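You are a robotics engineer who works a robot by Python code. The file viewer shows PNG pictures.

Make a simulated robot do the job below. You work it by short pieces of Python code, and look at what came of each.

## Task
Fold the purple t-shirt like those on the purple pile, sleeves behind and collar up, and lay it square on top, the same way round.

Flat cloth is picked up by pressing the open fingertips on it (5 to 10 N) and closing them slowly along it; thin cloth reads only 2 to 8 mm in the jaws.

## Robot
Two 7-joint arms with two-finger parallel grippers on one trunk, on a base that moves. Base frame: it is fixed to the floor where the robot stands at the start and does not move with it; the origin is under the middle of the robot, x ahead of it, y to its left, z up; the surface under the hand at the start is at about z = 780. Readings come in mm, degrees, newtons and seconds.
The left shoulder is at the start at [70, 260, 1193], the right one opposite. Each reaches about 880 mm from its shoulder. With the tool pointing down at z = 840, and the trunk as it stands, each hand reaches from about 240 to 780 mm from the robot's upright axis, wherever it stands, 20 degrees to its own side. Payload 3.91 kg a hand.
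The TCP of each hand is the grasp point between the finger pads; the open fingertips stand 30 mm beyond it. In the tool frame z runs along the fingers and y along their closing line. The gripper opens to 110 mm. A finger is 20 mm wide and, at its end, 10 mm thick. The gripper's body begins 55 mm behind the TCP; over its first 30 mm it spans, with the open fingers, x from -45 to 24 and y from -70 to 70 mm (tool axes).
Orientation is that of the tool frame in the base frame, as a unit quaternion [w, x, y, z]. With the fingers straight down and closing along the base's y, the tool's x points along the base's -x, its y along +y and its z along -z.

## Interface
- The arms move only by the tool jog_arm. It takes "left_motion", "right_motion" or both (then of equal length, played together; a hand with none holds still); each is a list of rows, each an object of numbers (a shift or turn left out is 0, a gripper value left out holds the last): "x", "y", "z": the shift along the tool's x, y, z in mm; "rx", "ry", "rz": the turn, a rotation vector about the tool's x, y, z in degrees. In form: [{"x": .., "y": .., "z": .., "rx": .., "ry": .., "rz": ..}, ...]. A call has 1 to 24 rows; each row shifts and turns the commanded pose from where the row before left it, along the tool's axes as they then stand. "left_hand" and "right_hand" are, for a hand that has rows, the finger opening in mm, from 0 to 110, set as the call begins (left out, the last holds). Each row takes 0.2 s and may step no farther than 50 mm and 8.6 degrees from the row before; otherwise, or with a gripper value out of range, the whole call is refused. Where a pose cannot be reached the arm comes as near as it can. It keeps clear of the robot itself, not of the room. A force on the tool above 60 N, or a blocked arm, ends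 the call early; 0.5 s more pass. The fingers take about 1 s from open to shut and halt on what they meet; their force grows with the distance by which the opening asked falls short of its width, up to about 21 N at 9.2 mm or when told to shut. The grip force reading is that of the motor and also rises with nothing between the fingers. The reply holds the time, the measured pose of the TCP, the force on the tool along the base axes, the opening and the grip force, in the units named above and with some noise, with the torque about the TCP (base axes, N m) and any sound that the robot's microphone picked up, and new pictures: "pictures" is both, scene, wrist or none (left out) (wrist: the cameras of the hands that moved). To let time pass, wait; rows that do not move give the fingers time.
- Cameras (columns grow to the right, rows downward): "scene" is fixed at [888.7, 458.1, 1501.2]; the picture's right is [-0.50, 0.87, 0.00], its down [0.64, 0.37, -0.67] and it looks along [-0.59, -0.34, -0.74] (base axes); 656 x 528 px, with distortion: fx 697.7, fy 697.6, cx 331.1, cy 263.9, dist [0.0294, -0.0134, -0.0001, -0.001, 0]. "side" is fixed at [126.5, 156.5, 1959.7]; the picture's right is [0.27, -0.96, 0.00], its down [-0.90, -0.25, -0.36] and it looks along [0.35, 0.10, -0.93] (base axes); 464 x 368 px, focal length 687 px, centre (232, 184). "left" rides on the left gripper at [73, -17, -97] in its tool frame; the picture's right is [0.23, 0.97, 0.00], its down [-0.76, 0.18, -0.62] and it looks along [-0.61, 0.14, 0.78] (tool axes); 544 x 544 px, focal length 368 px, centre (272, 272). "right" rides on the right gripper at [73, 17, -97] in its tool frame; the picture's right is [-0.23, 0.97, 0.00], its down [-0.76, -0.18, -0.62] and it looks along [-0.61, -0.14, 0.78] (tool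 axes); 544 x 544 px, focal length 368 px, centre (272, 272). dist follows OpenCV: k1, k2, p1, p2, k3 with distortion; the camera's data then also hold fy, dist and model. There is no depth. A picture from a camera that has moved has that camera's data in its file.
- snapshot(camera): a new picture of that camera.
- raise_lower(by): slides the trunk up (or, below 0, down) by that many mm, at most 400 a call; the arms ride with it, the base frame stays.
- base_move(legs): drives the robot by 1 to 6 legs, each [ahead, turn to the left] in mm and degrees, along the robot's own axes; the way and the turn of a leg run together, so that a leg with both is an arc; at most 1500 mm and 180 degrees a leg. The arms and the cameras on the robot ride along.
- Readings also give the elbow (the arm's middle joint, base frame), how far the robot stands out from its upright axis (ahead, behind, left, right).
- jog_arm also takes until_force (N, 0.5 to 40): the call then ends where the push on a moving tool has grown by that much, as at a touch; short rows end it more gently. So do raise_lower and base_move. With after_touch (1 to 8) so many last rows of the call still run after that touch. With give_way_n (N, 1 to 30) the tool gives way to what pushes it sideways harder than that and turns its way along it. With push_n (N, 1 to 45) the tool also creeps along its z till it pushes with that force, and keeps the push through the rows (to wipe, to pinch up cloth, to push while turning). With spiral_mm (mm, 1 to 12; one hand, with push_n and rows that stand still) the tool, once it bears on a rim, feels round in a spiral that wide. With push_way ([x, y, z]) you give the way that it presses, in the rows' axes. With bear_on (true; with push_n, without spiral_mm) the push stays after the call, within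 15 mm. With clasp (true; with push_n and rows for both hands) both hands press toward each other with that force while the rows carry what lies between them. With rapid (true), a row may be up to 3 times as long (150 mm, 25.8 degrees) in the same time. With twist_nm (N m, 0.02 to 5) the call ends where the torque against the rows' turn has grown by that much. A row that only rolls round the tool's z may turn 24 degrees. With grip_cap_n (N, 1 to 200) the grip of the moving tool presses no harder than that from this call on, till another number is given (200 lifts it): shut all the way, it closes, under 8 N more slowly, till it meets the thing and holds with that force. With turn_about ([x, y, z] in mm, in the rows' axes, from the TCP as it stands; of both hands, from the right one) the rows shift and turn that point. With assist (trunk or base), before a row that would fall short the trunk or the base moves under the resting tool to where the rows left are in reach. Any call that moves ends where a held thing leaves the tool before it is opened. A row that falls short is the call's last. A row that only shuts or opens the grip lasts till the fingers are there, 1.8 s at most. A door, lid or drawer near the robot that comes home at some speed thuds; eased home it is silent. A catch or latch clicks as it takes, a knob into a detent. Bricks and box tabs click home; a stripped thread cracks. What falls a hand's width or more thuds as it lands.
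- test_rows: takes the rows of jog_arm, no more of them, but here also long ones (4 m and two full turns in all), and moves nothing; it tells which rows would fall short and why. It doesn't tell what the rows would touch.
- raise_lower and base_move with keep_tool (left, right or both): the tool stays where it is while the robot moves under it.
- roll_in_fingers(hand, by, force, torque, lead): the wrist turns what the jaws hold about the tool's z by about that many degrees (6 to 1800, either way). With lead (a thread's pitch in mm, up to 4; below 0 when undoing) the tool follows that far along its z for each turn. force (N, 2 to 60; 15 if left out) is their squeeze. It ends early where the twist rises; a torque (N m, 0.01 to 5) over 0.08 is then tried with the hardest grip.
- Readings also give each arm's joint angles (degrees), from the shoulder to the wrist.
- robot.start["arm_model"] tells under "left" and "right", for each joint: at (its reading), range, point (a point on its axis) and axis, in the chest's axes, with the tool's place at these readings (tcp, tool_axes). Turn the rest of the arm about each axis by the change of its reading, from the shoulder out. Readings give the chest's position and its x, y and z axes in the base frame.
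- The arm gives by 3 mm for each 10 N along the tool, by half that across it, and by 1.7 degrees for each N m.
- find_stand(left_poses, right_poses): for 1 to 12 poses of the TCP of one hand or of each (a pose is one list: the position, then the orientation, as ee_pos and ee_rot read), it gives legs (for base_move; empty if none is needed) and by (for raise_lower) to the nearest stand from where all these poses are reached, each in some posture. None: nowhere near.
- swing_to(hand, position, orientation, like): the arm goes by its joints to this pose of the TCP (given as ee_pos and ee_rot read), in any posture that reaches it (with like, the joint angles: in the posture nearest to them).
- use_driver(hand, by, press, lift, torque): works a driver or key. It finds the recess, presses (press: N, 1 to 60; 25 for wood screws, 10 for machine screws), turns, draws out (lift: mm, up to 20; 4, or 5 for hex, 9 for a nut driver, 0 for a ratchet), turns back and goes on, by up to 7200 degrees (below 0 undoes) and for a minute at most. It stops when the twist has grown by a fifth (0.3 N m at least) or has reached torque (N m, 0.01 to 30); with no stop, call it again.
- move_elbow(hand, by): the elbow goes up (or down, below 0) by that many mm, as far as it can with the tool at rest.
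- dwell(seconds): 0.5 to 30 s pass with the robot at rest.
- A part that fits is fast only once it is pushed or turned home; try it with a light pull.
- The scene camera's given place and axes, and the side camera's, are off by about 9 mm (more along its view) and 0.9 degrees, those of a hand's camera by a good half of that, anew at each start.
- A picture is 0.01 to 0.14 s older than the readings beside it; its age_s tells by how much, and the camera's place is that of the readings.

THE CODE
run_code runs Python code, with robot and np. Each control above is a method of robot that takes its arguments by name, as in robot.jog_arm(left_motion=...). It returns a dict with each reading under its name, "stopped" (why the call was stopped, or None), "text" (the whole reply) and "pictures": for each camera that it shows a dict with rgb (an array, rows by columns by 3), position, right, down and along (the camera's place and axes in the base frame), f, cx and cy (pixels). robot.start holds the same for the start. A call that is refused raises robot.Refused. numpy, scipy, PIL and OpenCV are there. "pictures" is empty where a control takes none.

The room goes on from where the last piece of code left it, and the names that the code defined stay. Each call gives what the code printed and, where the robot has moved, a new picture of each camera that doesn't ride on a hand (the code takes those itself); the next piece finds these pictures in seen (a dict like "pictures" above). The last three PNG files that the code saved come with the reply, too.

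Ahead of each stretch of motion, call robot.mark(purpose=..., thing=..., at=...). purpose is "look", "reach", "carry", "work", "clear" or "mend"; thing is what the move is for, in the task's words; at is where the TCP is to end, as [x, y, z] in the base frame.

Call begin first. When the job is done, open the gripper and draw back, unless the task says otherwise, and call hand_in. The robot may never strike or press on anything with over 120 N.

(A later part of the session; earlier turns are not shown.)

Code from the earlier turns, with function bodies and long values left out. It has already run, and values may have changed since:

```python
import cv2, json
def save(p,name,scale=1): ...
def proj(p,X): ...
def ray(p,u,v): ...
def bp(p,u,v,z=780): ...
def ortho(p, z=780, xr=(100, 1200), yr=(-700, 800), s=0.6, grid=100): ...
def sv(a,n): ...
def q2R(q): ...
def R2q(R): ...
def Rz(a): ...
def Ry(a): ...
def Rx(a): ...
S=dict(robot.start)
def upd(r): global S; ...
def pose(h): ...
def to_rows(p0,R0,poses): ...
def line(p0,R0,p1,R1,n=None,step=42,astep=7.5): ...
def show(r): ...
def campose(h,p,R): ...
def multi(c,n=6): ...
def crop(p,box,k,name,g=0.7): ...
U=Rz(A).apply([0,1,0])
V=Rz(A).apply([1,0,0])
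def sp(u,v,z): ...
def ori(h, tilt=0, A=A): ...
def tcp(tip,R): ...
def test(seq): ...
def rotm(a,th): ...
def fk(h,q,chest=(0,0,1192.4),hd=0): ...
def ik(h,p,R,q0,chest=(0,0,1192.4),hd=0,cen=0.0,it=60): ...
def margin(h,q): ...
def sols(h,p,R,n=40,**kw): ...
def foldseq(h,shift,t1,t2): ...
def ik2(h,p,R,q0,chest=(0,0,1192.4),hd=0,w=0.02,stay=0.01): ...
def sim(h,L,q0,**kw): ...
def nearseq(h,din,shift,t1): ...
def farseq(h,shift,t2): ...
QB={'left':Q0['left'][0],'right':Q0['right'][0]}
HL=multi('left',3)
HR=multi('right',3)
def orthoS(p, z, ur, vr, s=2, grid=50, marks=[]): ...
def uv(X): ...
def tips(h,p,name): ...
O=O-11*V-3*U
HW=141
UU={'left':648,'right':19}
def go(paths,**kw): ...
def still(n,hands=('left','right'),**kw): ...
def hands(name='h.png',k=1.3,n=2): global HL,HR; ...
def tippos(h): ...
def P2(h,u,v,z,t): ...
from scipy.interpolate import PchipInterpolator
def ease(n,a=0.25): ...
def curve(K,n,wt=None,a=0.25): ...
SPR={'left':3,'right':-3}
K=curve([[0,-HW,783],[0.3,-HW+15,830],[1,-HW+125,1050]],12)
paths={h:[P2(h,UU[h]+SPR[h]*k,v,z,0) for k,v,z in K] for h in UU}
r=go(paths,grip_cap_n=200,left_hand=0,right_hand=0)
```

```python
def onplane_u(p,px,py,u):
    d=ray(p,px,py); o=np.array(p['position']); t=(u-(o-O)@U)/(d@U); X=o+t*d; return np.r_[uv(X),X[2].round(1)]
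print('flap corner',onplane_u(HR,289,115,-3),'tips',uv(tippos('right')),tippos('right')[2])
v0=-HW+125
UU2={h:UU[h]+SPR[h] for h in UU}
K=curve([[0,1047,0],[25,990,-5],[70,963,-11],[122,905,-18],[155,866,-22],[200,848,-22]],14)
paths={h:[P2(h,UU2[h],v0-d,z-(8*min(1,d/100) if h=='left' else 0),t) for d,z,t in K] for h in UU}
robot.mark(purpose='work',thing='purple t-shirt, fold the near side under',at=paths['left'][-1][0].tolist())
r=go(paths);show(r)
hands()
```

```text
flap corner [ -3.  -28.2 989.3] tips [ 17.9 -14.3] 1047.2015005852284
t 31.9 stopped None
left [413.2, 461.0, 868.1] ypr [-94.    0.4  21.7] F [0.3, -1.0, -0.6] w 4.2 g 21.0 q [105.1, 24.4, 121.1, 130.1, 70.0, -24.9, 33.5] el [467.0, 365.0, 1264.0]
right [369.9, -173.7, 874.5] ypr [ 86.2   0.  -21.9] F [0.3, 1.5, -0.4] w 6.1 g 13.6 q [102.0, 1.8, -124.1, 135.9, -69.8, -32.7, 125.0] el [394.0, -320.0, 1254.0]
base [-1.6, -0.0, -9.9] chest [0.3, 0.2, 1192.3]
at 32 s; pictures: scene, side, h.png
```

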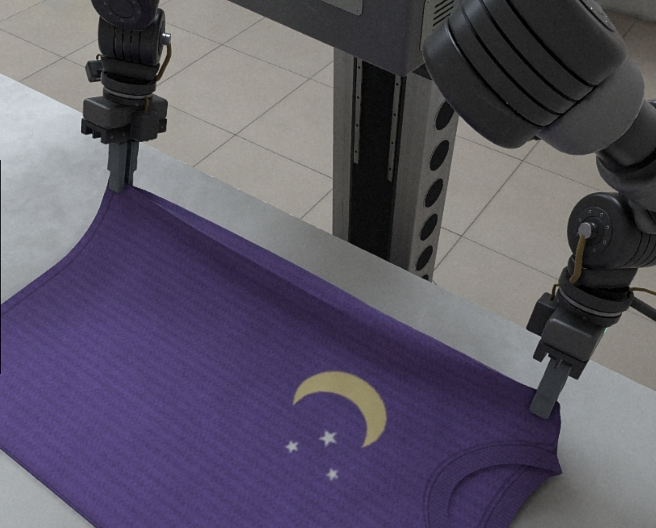

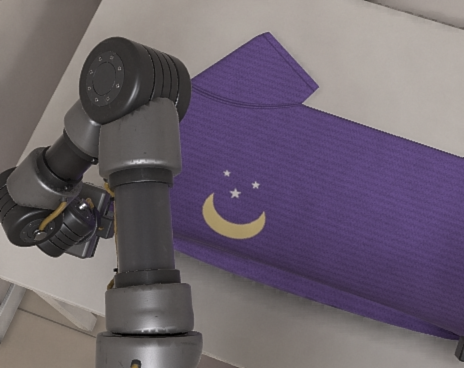

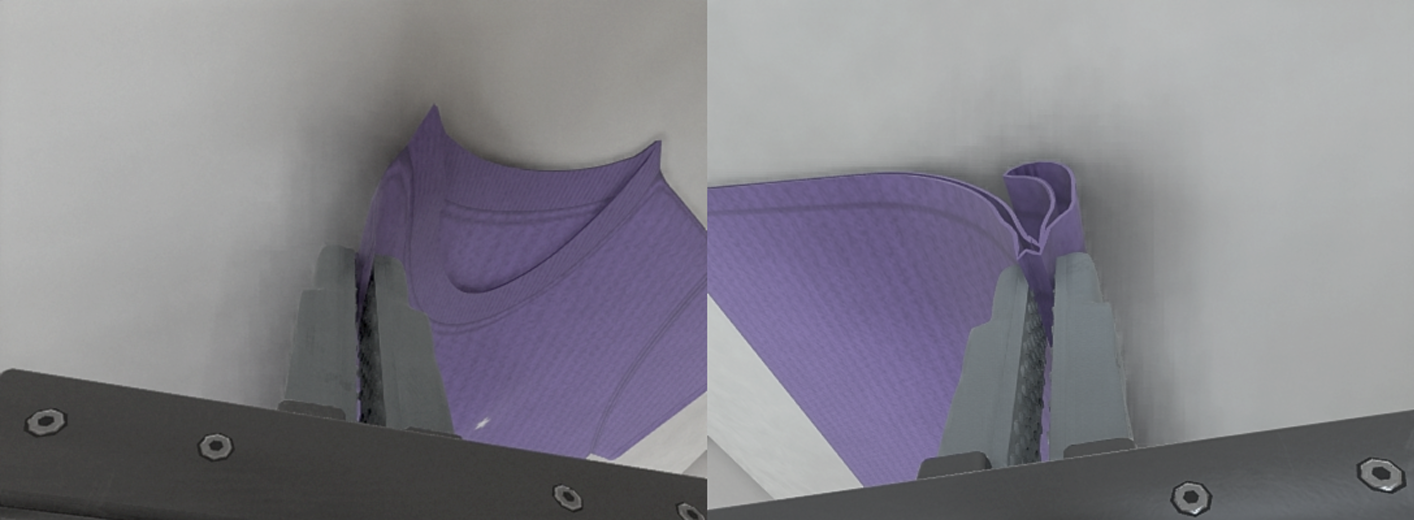

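```python
K=curve([[200,848,-22,8],[235,818,-24,4],[262,794,-25,0]],6)
paths={h:[P2(h,UU2[h],v0-d,z-(dz if h=='left' else 0),t) for d,z,t,dz in K] for h in UU}
print(test({h:[paths[h][-1],P2(h,UU2[h],v0-285,825,-18)] for h in UU}))
robot.mark(purpose='work',thing='purple t-shirt, fold the near side under',at=paths['left'][-1][0].tolist())
r=go(paths);show(r)
hands()
```

```text
right hand would fall short: row 2 (row 2: joint 2, 3, 4 at its end (1 is at the shoulder); short by 14.0 mm and 2.0 degrees; the last pose is in reach with the trunk moved by 50.0 mm; with assist the robot looks for a place from which the rows are in reach)
t 34.0 stopped None
left [350.1, 464.5, 821.1] ypr [-94.1  -0.1  25. ] F [0.3, -0.7, -0.1] w 4.2 g 21.2 q [101.3, 44.5, 132.6, 132.7, 71.2, -31.5, 9.5] el [413.0, 477.0, 1221.0]
right [306.0, -168.8, 821.8] ypr [ 86.   -0.1 -25. ] F [0.3, 1.1, 0.1] w 6.1 g 13.5 q [95.1, -20.6, -141.7, 141.4, -75.2, -48.2, 158.8] el [393.0, -180.0, 1199.0]
base [-1.6, -0.0, -9.9] chest [0.6, -0.1, 1192.1]
at 34 s; pictures: scene, side, h.png
```

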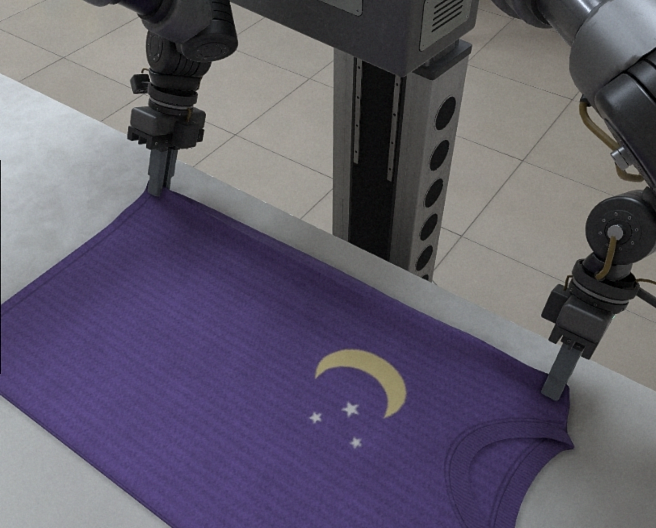

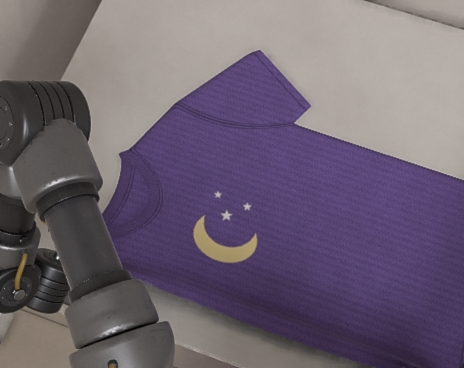

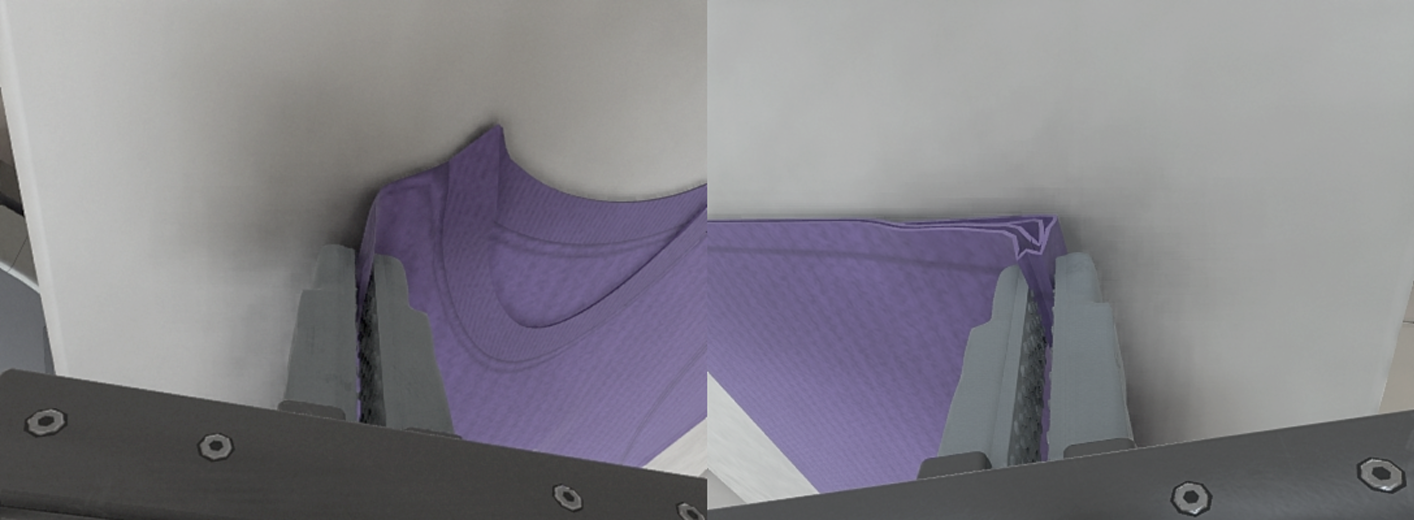

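```python
K=[[264,797,-24],[266,800,-22],[270,808,-18],[274,824,-12],[268,848,-5],[245,870,0]]
paths={h:[P2(h,UU2[h],v0-d,z,t) for d,z,t in K] for h in UU}
t=test(paths);print(t)
if 'every row' in t:
    robot.mark(purpose='clear',thing='purple t-shirt, near fold',at=paths['left'][-1][0].tolist())
    r=go(paths,left_hand=60,right_hand=60);show(r)
    hands()
    SC=multi('scene',3);SD=multi('side',3)
    sv(np.vstack([orthoS(SC,786,(-50,750),(-380,280),s=1),orthoS(SD,786,(-50,750),(-380,280),s=1)]),'o1.png')
```

```text
every row is in reach
t 35.8 stopped None
left [380.2, 462.6, 900.8] ypr [-94.    0.    0.2] F [0.0, -0.2, -0.3] w 59.7 g 0.2 q [108.1, 12.6, 113.4, 128.4, 57.9, -2.2, 49.4] el [477.0, 292.0, 1293.0]
right [335.5, -172.0, 899.5] ypr [86.  -0.1  0.1] F [0.0, -0.4, -0.1] w 60.0 g 0.0 q [107.2, 9.4, -119.6, 132.1, -58.8, -4.2, 111.0] el [377.0, -367.0, 1289.0]
base [-1.6, -0.0, -9.9] chest [0.6, -0.7, 1192.1]
at 36 s; pictures: scene, side, h.png, o1.png
```

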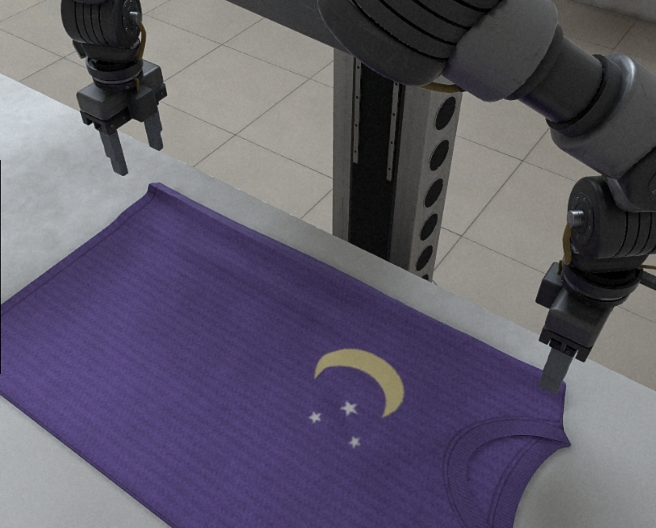

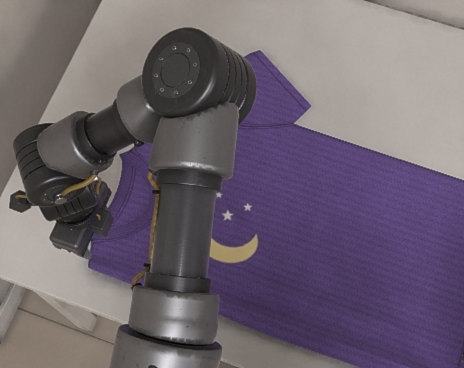

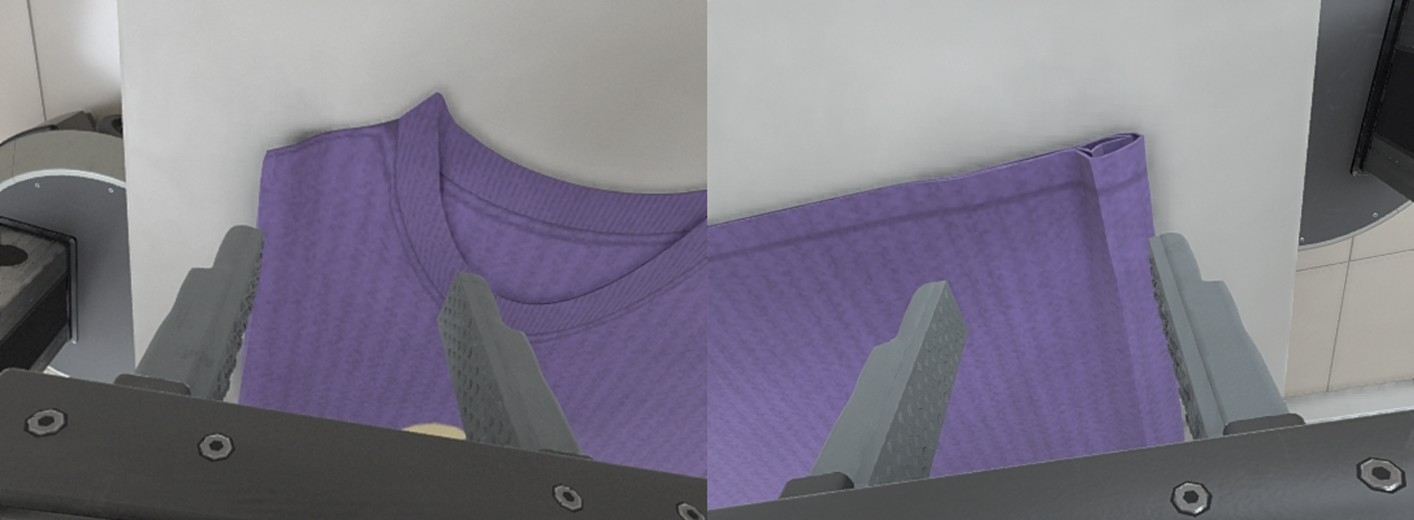

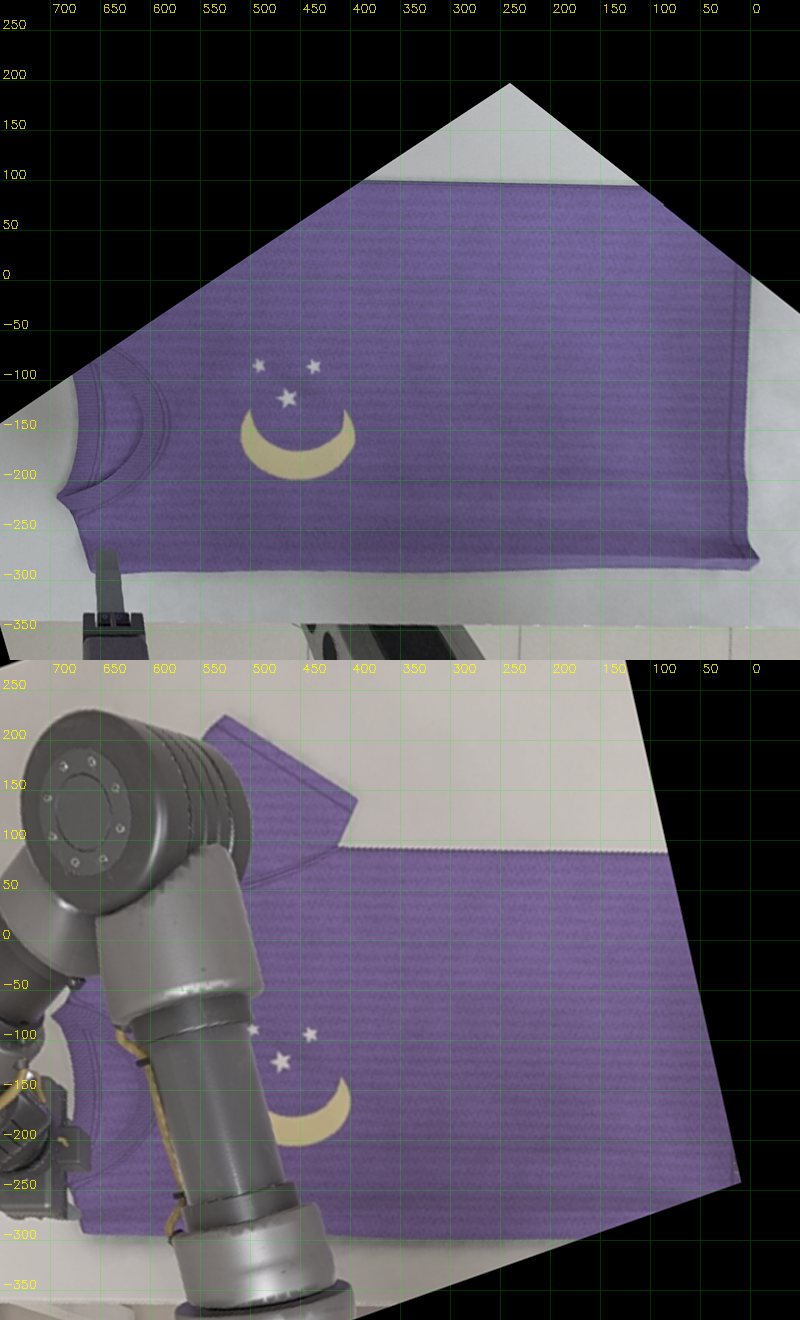

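```python
sv(np.hstack([orthoS(HL,788,(500,750),(-380,-30)),orthoS(HR,788,(-80,170),(-380,-30))]),'o1.png')
VF=-16
def farplan(h,VF,t2):
    return [P2(h,UU[h],VF,850,0),P2(h,UU[h],VF,783,0),P2(h,UU[h],VF-27,783,0),P2(h,UU[h],VF-240,1015,0),P2(h,UU[h],VF-120,900,t2*.8),P2(h,UU[h],VF-20,797,t2),P2(h,UU[h],VF-10,830,t2/2)]
for t2 in(10,18,25): print(t2,test({h:farplan(h,VF,t2) for h in UU}))
for bx in(0,30,50,70):
  for h in UU:
    out,qs=sim(h,farplan(h,VF,22),QB[h],chest=(bx*.985,-bx*.174,1192),hd=-10); print(bx,h,out)
```

```text
10 every row is in reach
18 every row is in reach
25 left hand would fall short: row 6 (row 6: joint 3 at its end (1 is at the shoulder); short by 8.0 mm and 0.0 degrees; another posture of the arm reaches the last pose; with assist the robot looks for a place from which the rows are in reach)
right hand would fall short: row 6, 7 (row 6: joint 3 at its end (1 is at the shoulder); short by 35.0 mm and 1.0 degrees; another posture of the arm reaches the last pose; with assist the robot looks for a place from which the rows are in reach)
0 left [(0, 25), (0, 24), (0, 25), (0, 13), (0, 23), (0, 2), (0, 18)]
0 right [(0, 20), (0, 20), (0, 20), (0, 11), (0, 22), (15, 0), (0, 16)]
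30 left [(0, 25), (0, 25), (0, 25), (0, 9), (0, 19), (0, 12), (0, 22)]
30 right [(0, 20), (0, 21), (0, 21), (0, 5), (0, 17), (1, 3), (0, 20)]
50 left [(0, 26), (0, 25), (0, 26), (0, 7), (0, 16), (0, 16), (0, 23)]
50 right [(0, 21), (0, 21), (0, 21), (0, 1), (0, 13), (0, 11), (0, 20)]
70 left [(0, 26), (0, 25), (0, 26), (0, 5), (0, 13), (0, 19), (0, 25)]
70 right [(0, 21), (0, 22), (0, 21), (5, 0), (0, 9), (0, 16), (0, 21)]
at 36 s; pictures: scene, side, o1.png
```

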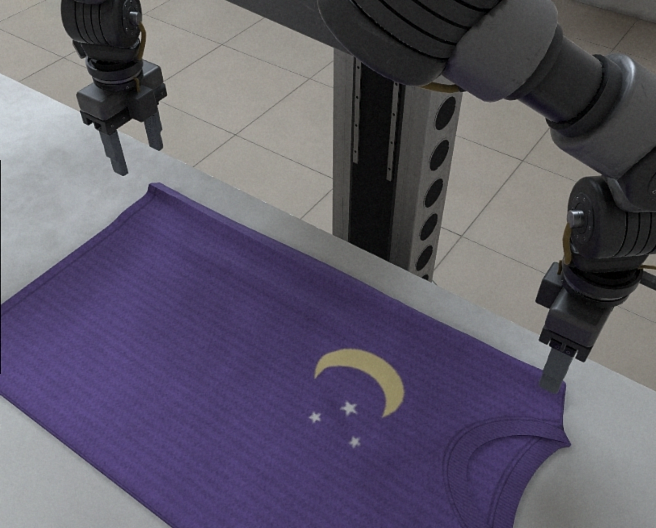

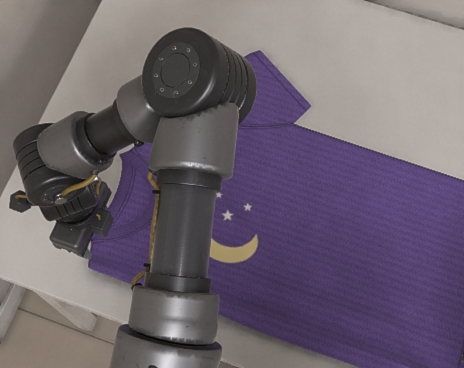

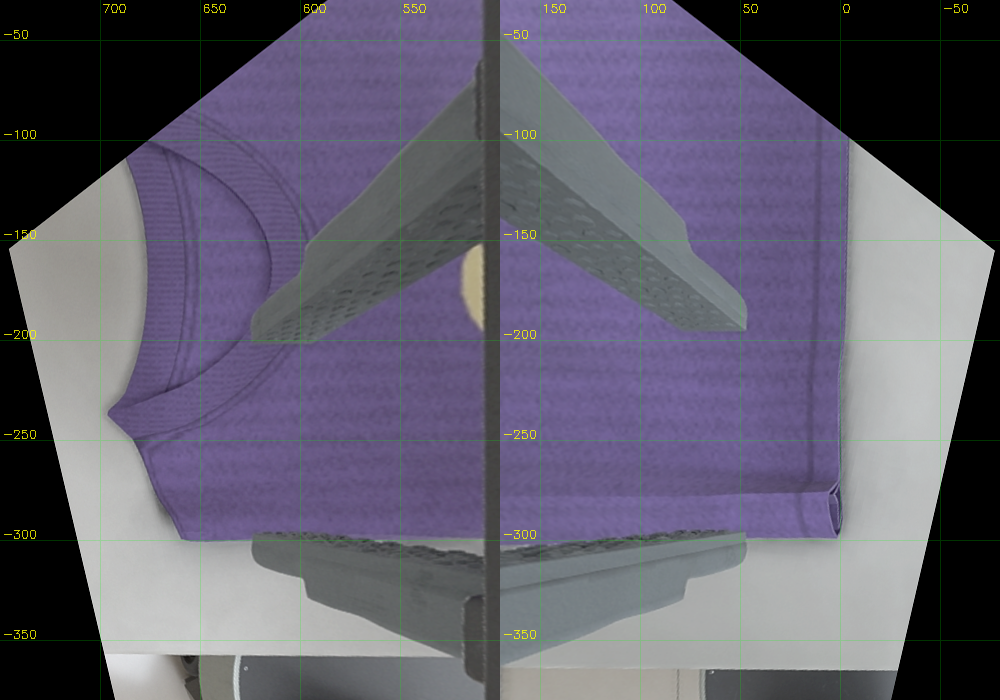

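```python
VF={'left':-22,'right':-26}; UU={'left':646,'right':16}
paths={}
for h in UU:
    u0,v0_=uv(tippos(h)); K=curve([[u0,v0_,870],[UU[h],VF[h]-60,866],[UU[h],VF[h],845]],8)
    paths[h]=[P2(h,u,v,z,0) for u,v,z in K]
robot.mark(purpose='reach',thing='purple t-shirt, far fold line',at=paths['left'][-1][0].tolist())
r=go(paths);show(r)
hands()
sv(np.hstack([orthoS(HL,784,(500,750),(-200,150),marks=[(UU['left'],VF['left'])]),orthoS(HR,784,(-80,170),(-200,150),marks=[(UU['right'],VF['right'])])]),'o1.png')
```

```text
t 37.9 stopped None
left [617.6, 440.9, 874.1] ypr [-93.9  -0.1  -0.1] F [0.1, 0.3, 0.4] w 59.7 g 0.0 q [102.9, 10.5, 126.8, 78.2, 53.7, 20.1, 95.1] el [487.0, 273.0, 1256.0]
right [570.1, -188.1, 876.5] ypr [85.9 -0.2  0. ] F [-0.2, -0.1, 0.4] w 60.0 g 0.0 q [101.6, 1.4, -128.1, 74.1, -55.9, 21.0, 69.2] el [395.0, -319.0, 1249.0]
base [-1.6, -0.0, -9.9] chest [-0.0, -0.0, 1191.8]
at 38 s; pictures: scene, side, h.png, o1.png
```

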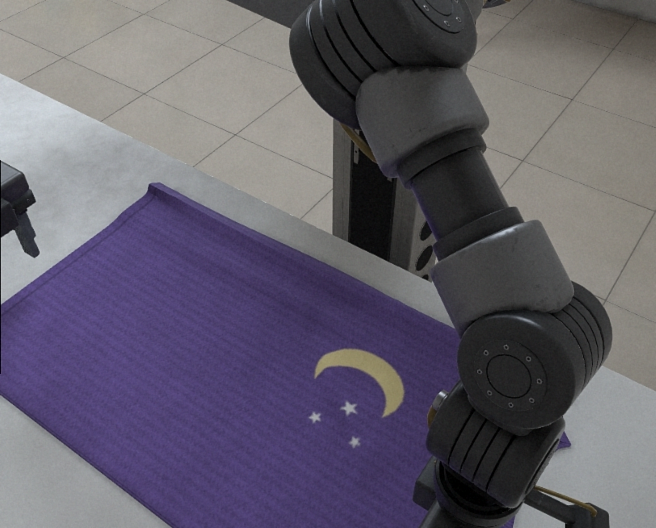

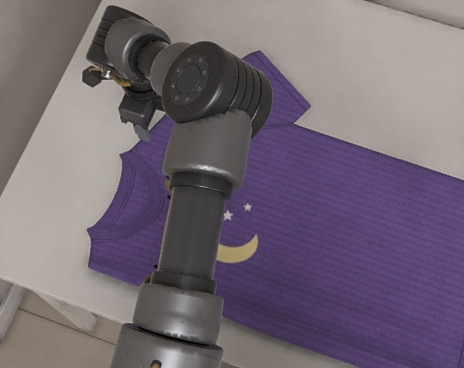

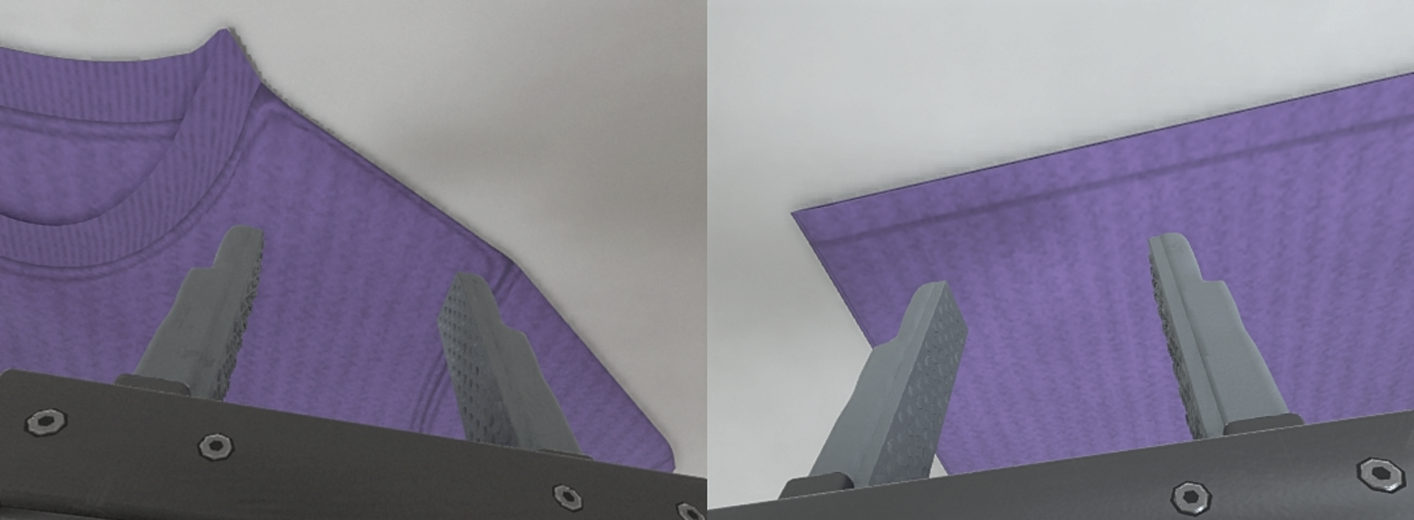

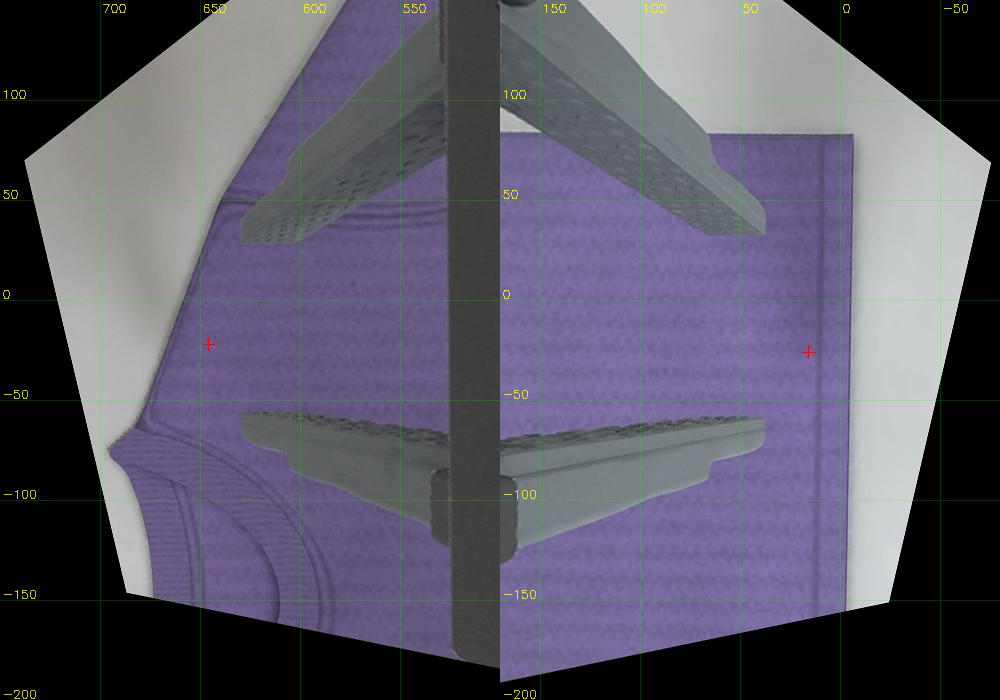

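```python
VF={'left':-20,'right':-25}; UU={'left':644,'right':16}
paths={}
for h in UU:
    p0,R0=pose(h); tg=sp(UU[h],VF[h],819); paths[h]=[(p0+(tg-p0)*t,ori(h)) for t in(0.4,0.8,1)]
robot.mark(purpose='reach',thing='purple t-shirt, far fold line',at=paths['left'][-1][0].tolist())
r=go(paths)
r=still(8,push_n=7);show(r)
ok=all(4<S[h+'_wrist_force'][2]<11 for h in UU)
if ok:
    paths={}
    for h in UU:
        p0,R0=pose(h); paths[h]=[(p0-V*26*k/20,R0) for k in range(1,21)]
    robot.mark(purpose='work',thing='purple t-shirt, pinch the far fold line',at=paths['left'][-1][0].tolist())
    r=go(paths,push_n=7,left_hand=0,right_hand=0,grip_cap_n=7);show(r)
    hands()
    SC=multi('scene',3);SD=multi('side',3)
    sv(np.vstack([orthoS(SC,786,(-50,750),(-380,280),s=1),orthoS(SD,786,(-50,750),(-380,280),s=1)]),'o1.png')
```

```text
t 40.8 stopped None
left [619.9, 438.8, 811.5] ypr [-94.   -0.2   0. ] F [0.7, 0.3, 6.7] w 59.7 g 0.0 q [94.3, 11.7, 128.7, 71.4, 53.2, 15.8, 99.2] el [492.0, 279.0, 1201.0]
right [571.2, -187.5, 812.2] ypr [85.9 -0.1 -0.1] F [-0.2, 0.4, 6.5] w 59.7 g 0.1 q [92.4, 0.5, -126.6, 66.7, -56.4, 15.9, 64.3] el [401.0, -313.0, 1191.0]
base [-1.6, -0.0, -9.9] chest [-1.2, -0.1, 1193.2]
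t 45.7 stopped None
left [593.8, 440.3, 811.6] ypr [-94.3  -0.2   0.2] F [2.0, -0.3, 6.3] w 5.3 g 7.2 q [94.9, 10.0, 126.8, 79.1, 53.8, 11.3, 94.6] el [493.0, 268.0, 1206.0]
right [545.4, -185.5, 812.2] ypr [85.9  0.1 -0.8] F [1.6, 0.0, 6.7] w 4.9 g 7.4 q [93.0, 3.4, -124.4, 75.9, -57.1, 10.1, 68.8] el [398.0, -332.0, 1196.0]
base [-1.6, -0.0, -9.9] chest [-0.6, -0.2, 1193.1]
at 46 s; pictures: scene, side, h.png, o1.png
```

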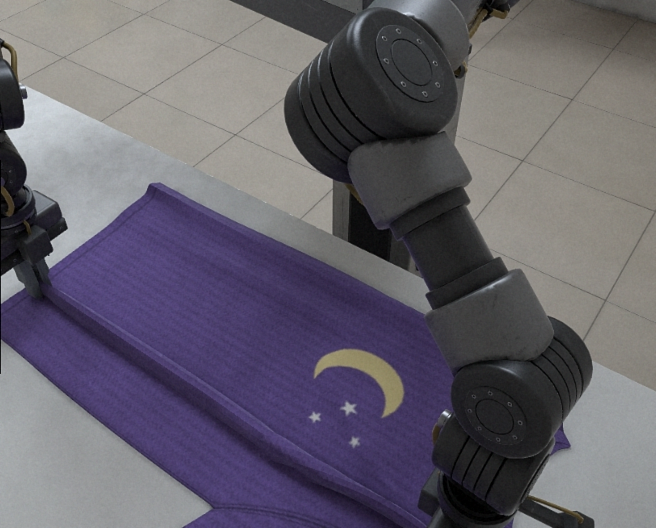

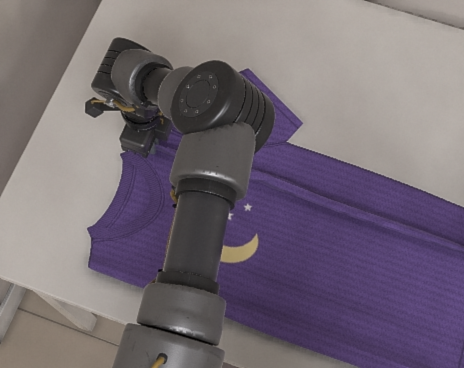

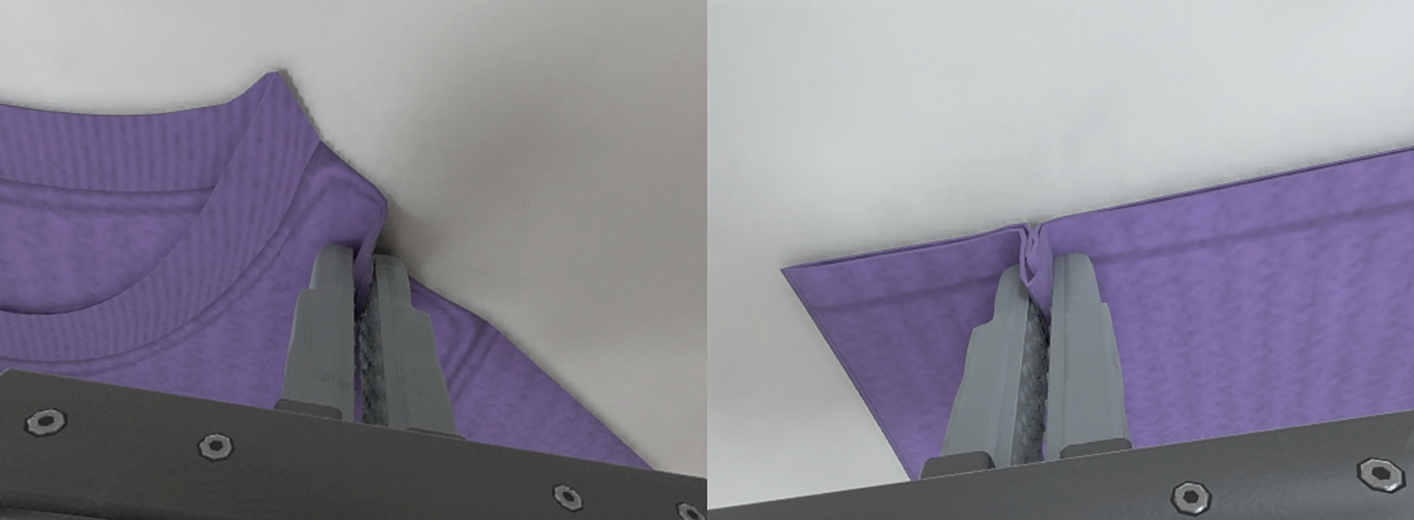

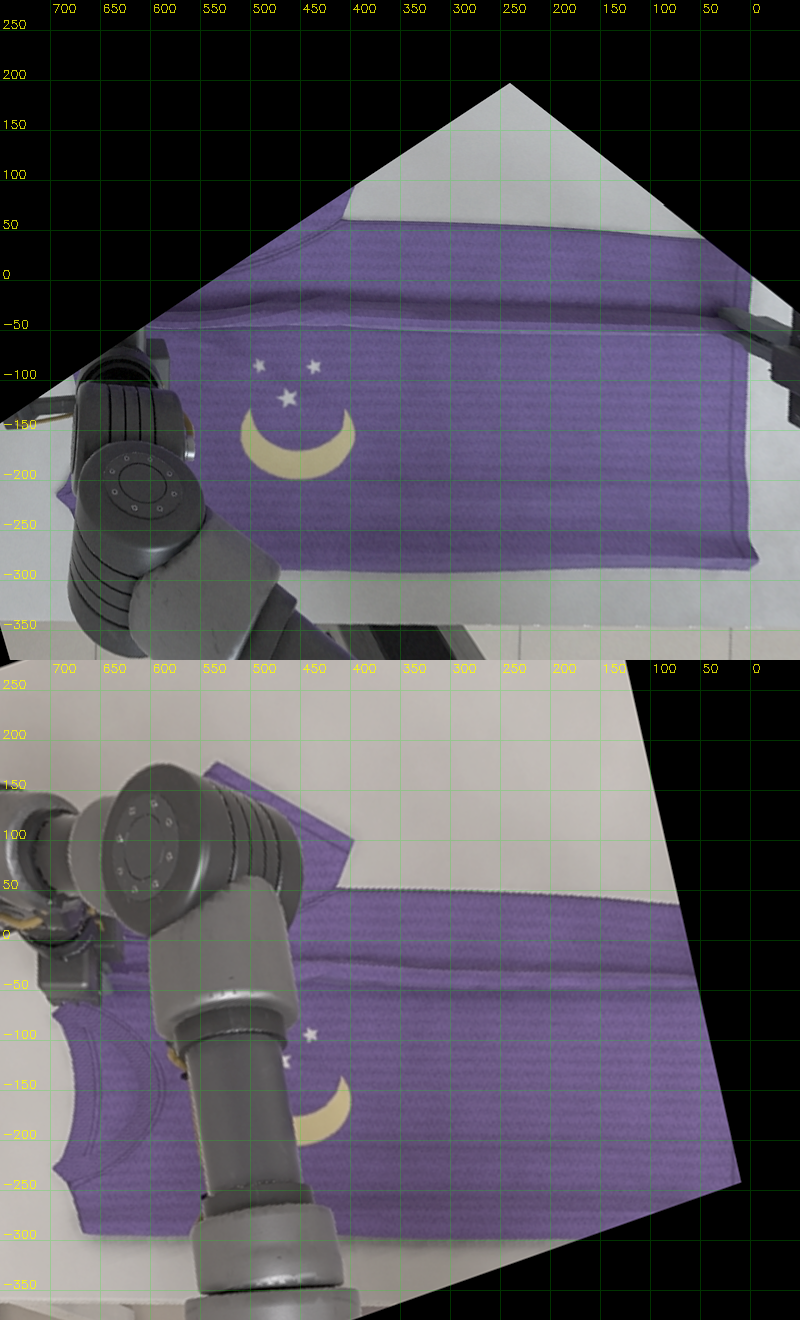

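```python
T0={h:uv(tippos(h)) for h in UU}; print(T0)
def farpose(h,hz,vt,t,k=1,dz=0):
    # hz: way from the near fold (249 = as pinched)
    return P2(h,T0[h][0]+SPR[h]*k,T0[h][1]-249+hz,786+vt-dz,t)
K=curve([[0,249,-3],[0.5,232,40],[1,172,110],[1,105,170],[1,40,228]],14,wt=[0,1,1])
paths={h:[farpose(h,hz,vt,0,k) for k,hz,vt in K] for h in UU}
t=test({h:paths[h]+[farpose(h,165,84,16),farpose(h,264,9,16)] for h in UU});print(t)
robot.mark(purpose='work',thing='purple t-shirt, lift the far fold line',at=paths['left'][-1][0].tolist())
r=go(paths,grip_cap_n=200,left_hand=0,right_hand=0);show(r)
hands()
```

```text
{'left': array([643.8, -46. ]), 'right': array([ 16.2, -50.2])}
every row is in reach
t 48.9 stopped None
left [386.2, 456.0, 1041.2] ypr [-93.8   0.2  -0.2] F [0.2, -0.8, -0.5] w 4.6 g 21.4 q [123.1, 2.5, 95.9, 131.0, 61.7, 19.8, 49.5] el [435.0, 235.0, 1396.0]
right [338.5, -174.9, 1042.4] ypr [86.2 -0.1  0.4] F [-0.2, 0.7, -0.8] w 4.2 g 21.2 q [121.3, 17.1, -102.0, 134.3, -66.9, 20.0, 111.8] el [324.0, -405.0, 1380.0]
base [-1.6, -0.0, -9.9] chest [-0.0, -0.0, 1192.8]
at 49 s; pictures: scene, side, h.png
```

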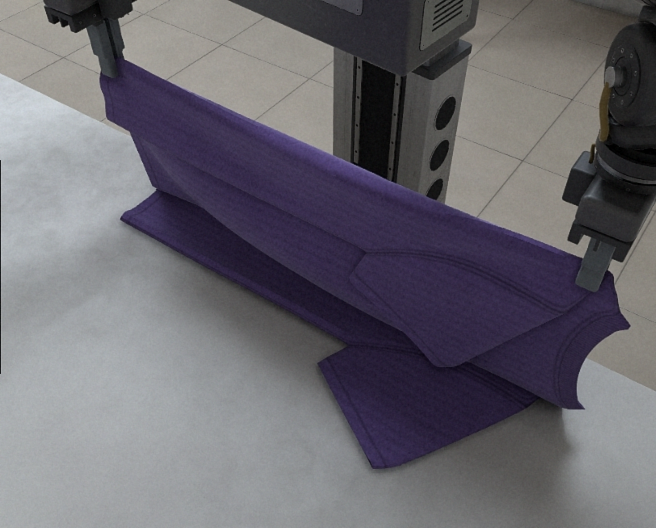

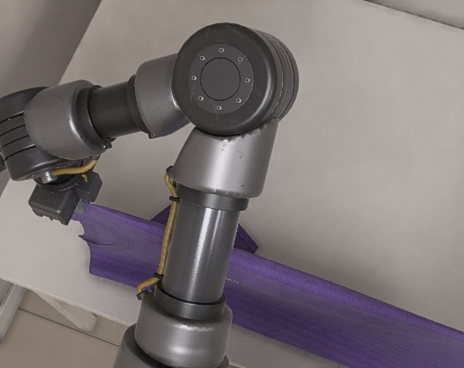

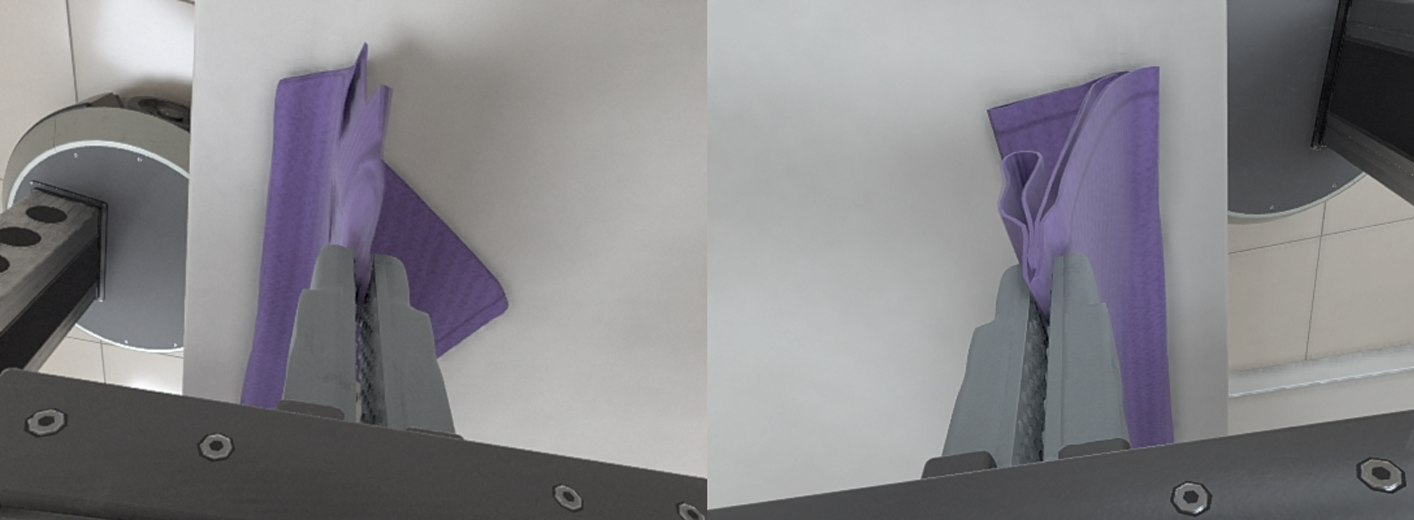

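```python
SC=multi('scene',4);SD=multi('side',3)
crop(SC,(90,50,650,490),2,'c1.png',0.6)
def onplane_v(p,px,py,v):
    d=ray(p,px,py); o=np.array(p['position']); t=(v-(o-O)@V)/(d@V); X=o+t*d; return np.r_[uv(X),X[2].round(1)]
for v in(-250,-235,-220,-205): print(v,onplane_v(SC,443,367,v),onplane_v(SC,351,277,v))
print(uv(tippos('left')),uv(tippos('right')))
sv(np.vstack([orthoS(SC,784,(-50,750),(-380,50),s=1),orthoS(SD,786,(-50,750),(-380,50),s=1)]),'o1.png')
```

```text
-250 [ 520.6 -250.   756.5] [ 379.4 -250.   840.5]
-235 [ 525.5 -235.   779. ] [ 388.5 -235.   860.5]
-220 [ 530.4 -220.   801.5] [ 397.6 -220.   880.4]
-205 [ 535.3 -205.   824. ] [ 406.8 -205.   900.4]
[ 645.1 -254.3] [  12.4 -258. ]
at 50 s; pictures: c1.png, o1.png
```

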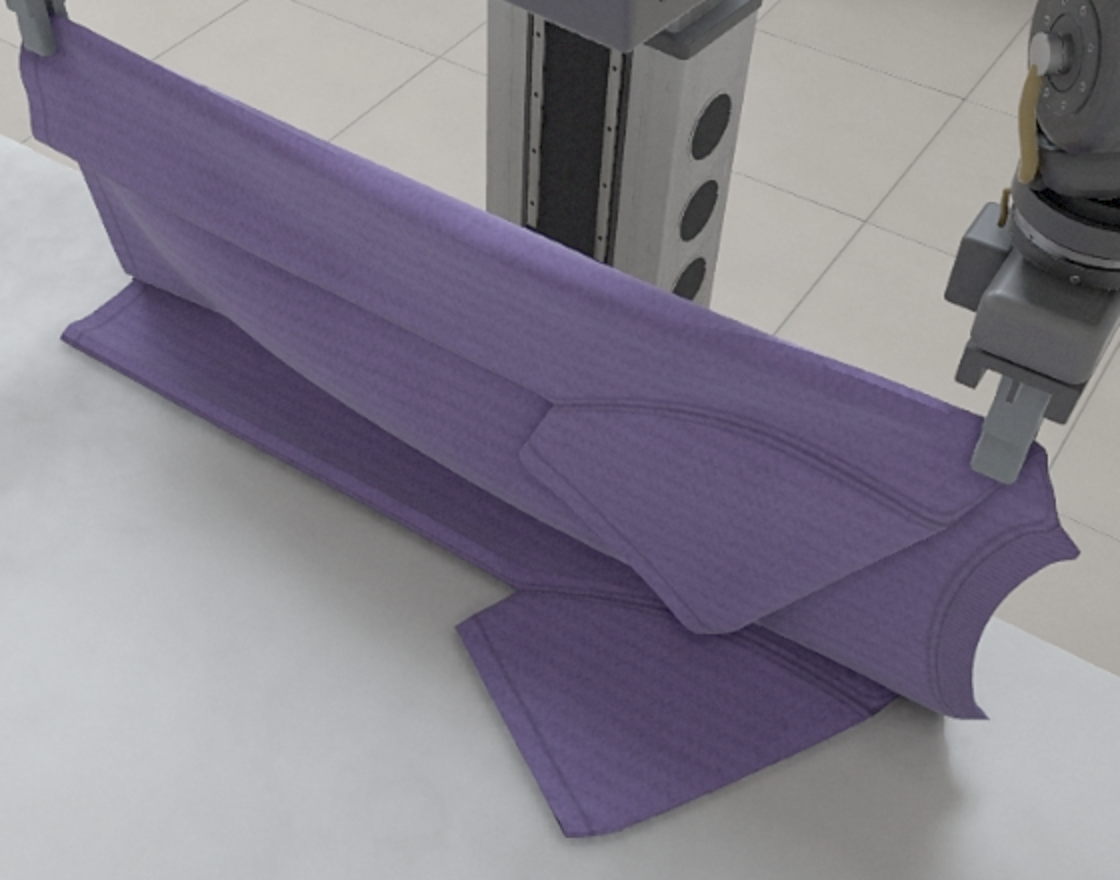

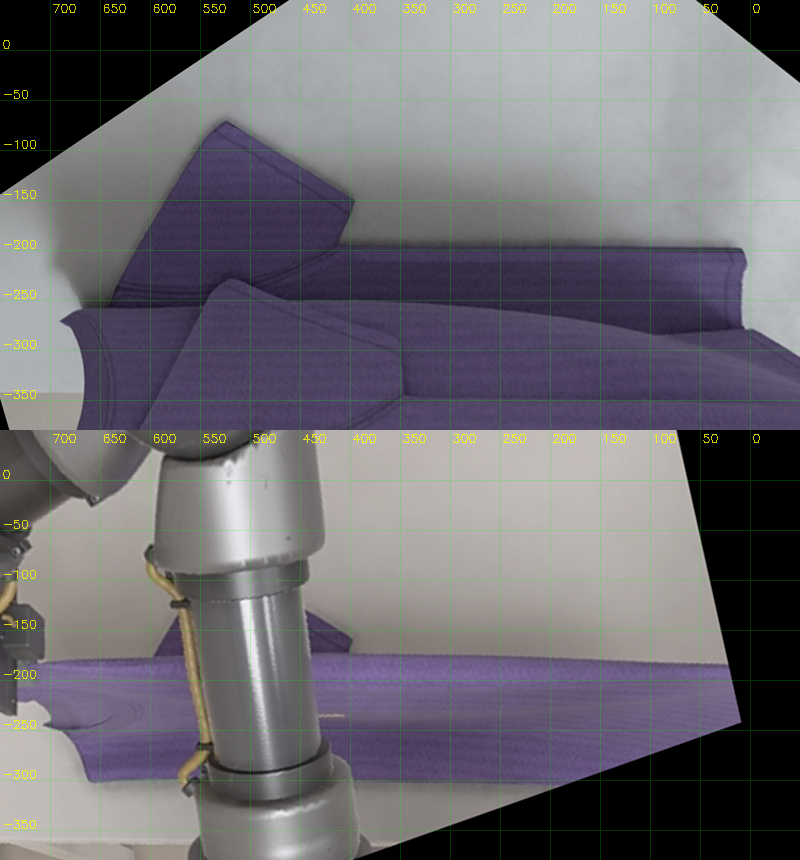

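```python
K=curve([[40,228,0,0],[72,215,3,0],[106,184,8,4],[138,130,13,8],[164,88,16,8],[180,75,16,6],[215,62,16,5]],15,wt=[1,1,0,0])
paths={h:[farpose(h,hz,vt,t,1,dz if h=='left' else 0) for hz,vt,t,dz in K] for h in UU}
robot.mark(purpose='work',thing='purple t-shirt, fold the far side under',at=paths['left'][-1][0].tolist())
r=go(paths);show(r)
hands()
SC=multi('scene',4);crop(SC,(0,120,650,528),2,'c1.png',0.6)
```

```text
t 53.7 stopped None
left [568.3, 445.4, 871.8] ypr [-94.    0.2 -15.7] F [-0.1, -0.7, -0.2] w 4.6 g 21.1 q [100.1, 10.4, 124.2, 75.7, 59.2, 33.6, 98.8] el [490.0, 272.0, 1240.0]
right [520.4, -186.7, 876.0] ypr [86.  -0.2 16.2] F [-0.1, 0.7, -0.5] w 4.2 g 20.9 q [98.9, 0.2, -126.0, 69.5, -66.4, 35.0, 62.4] el [399.0, -311.0, 1233.0]
base [-1.6, -0.0, -9.9] chest [0.3, 0.2, 1192.4]
at 54 s; pictures: scene, side, h.png, c1.png
```

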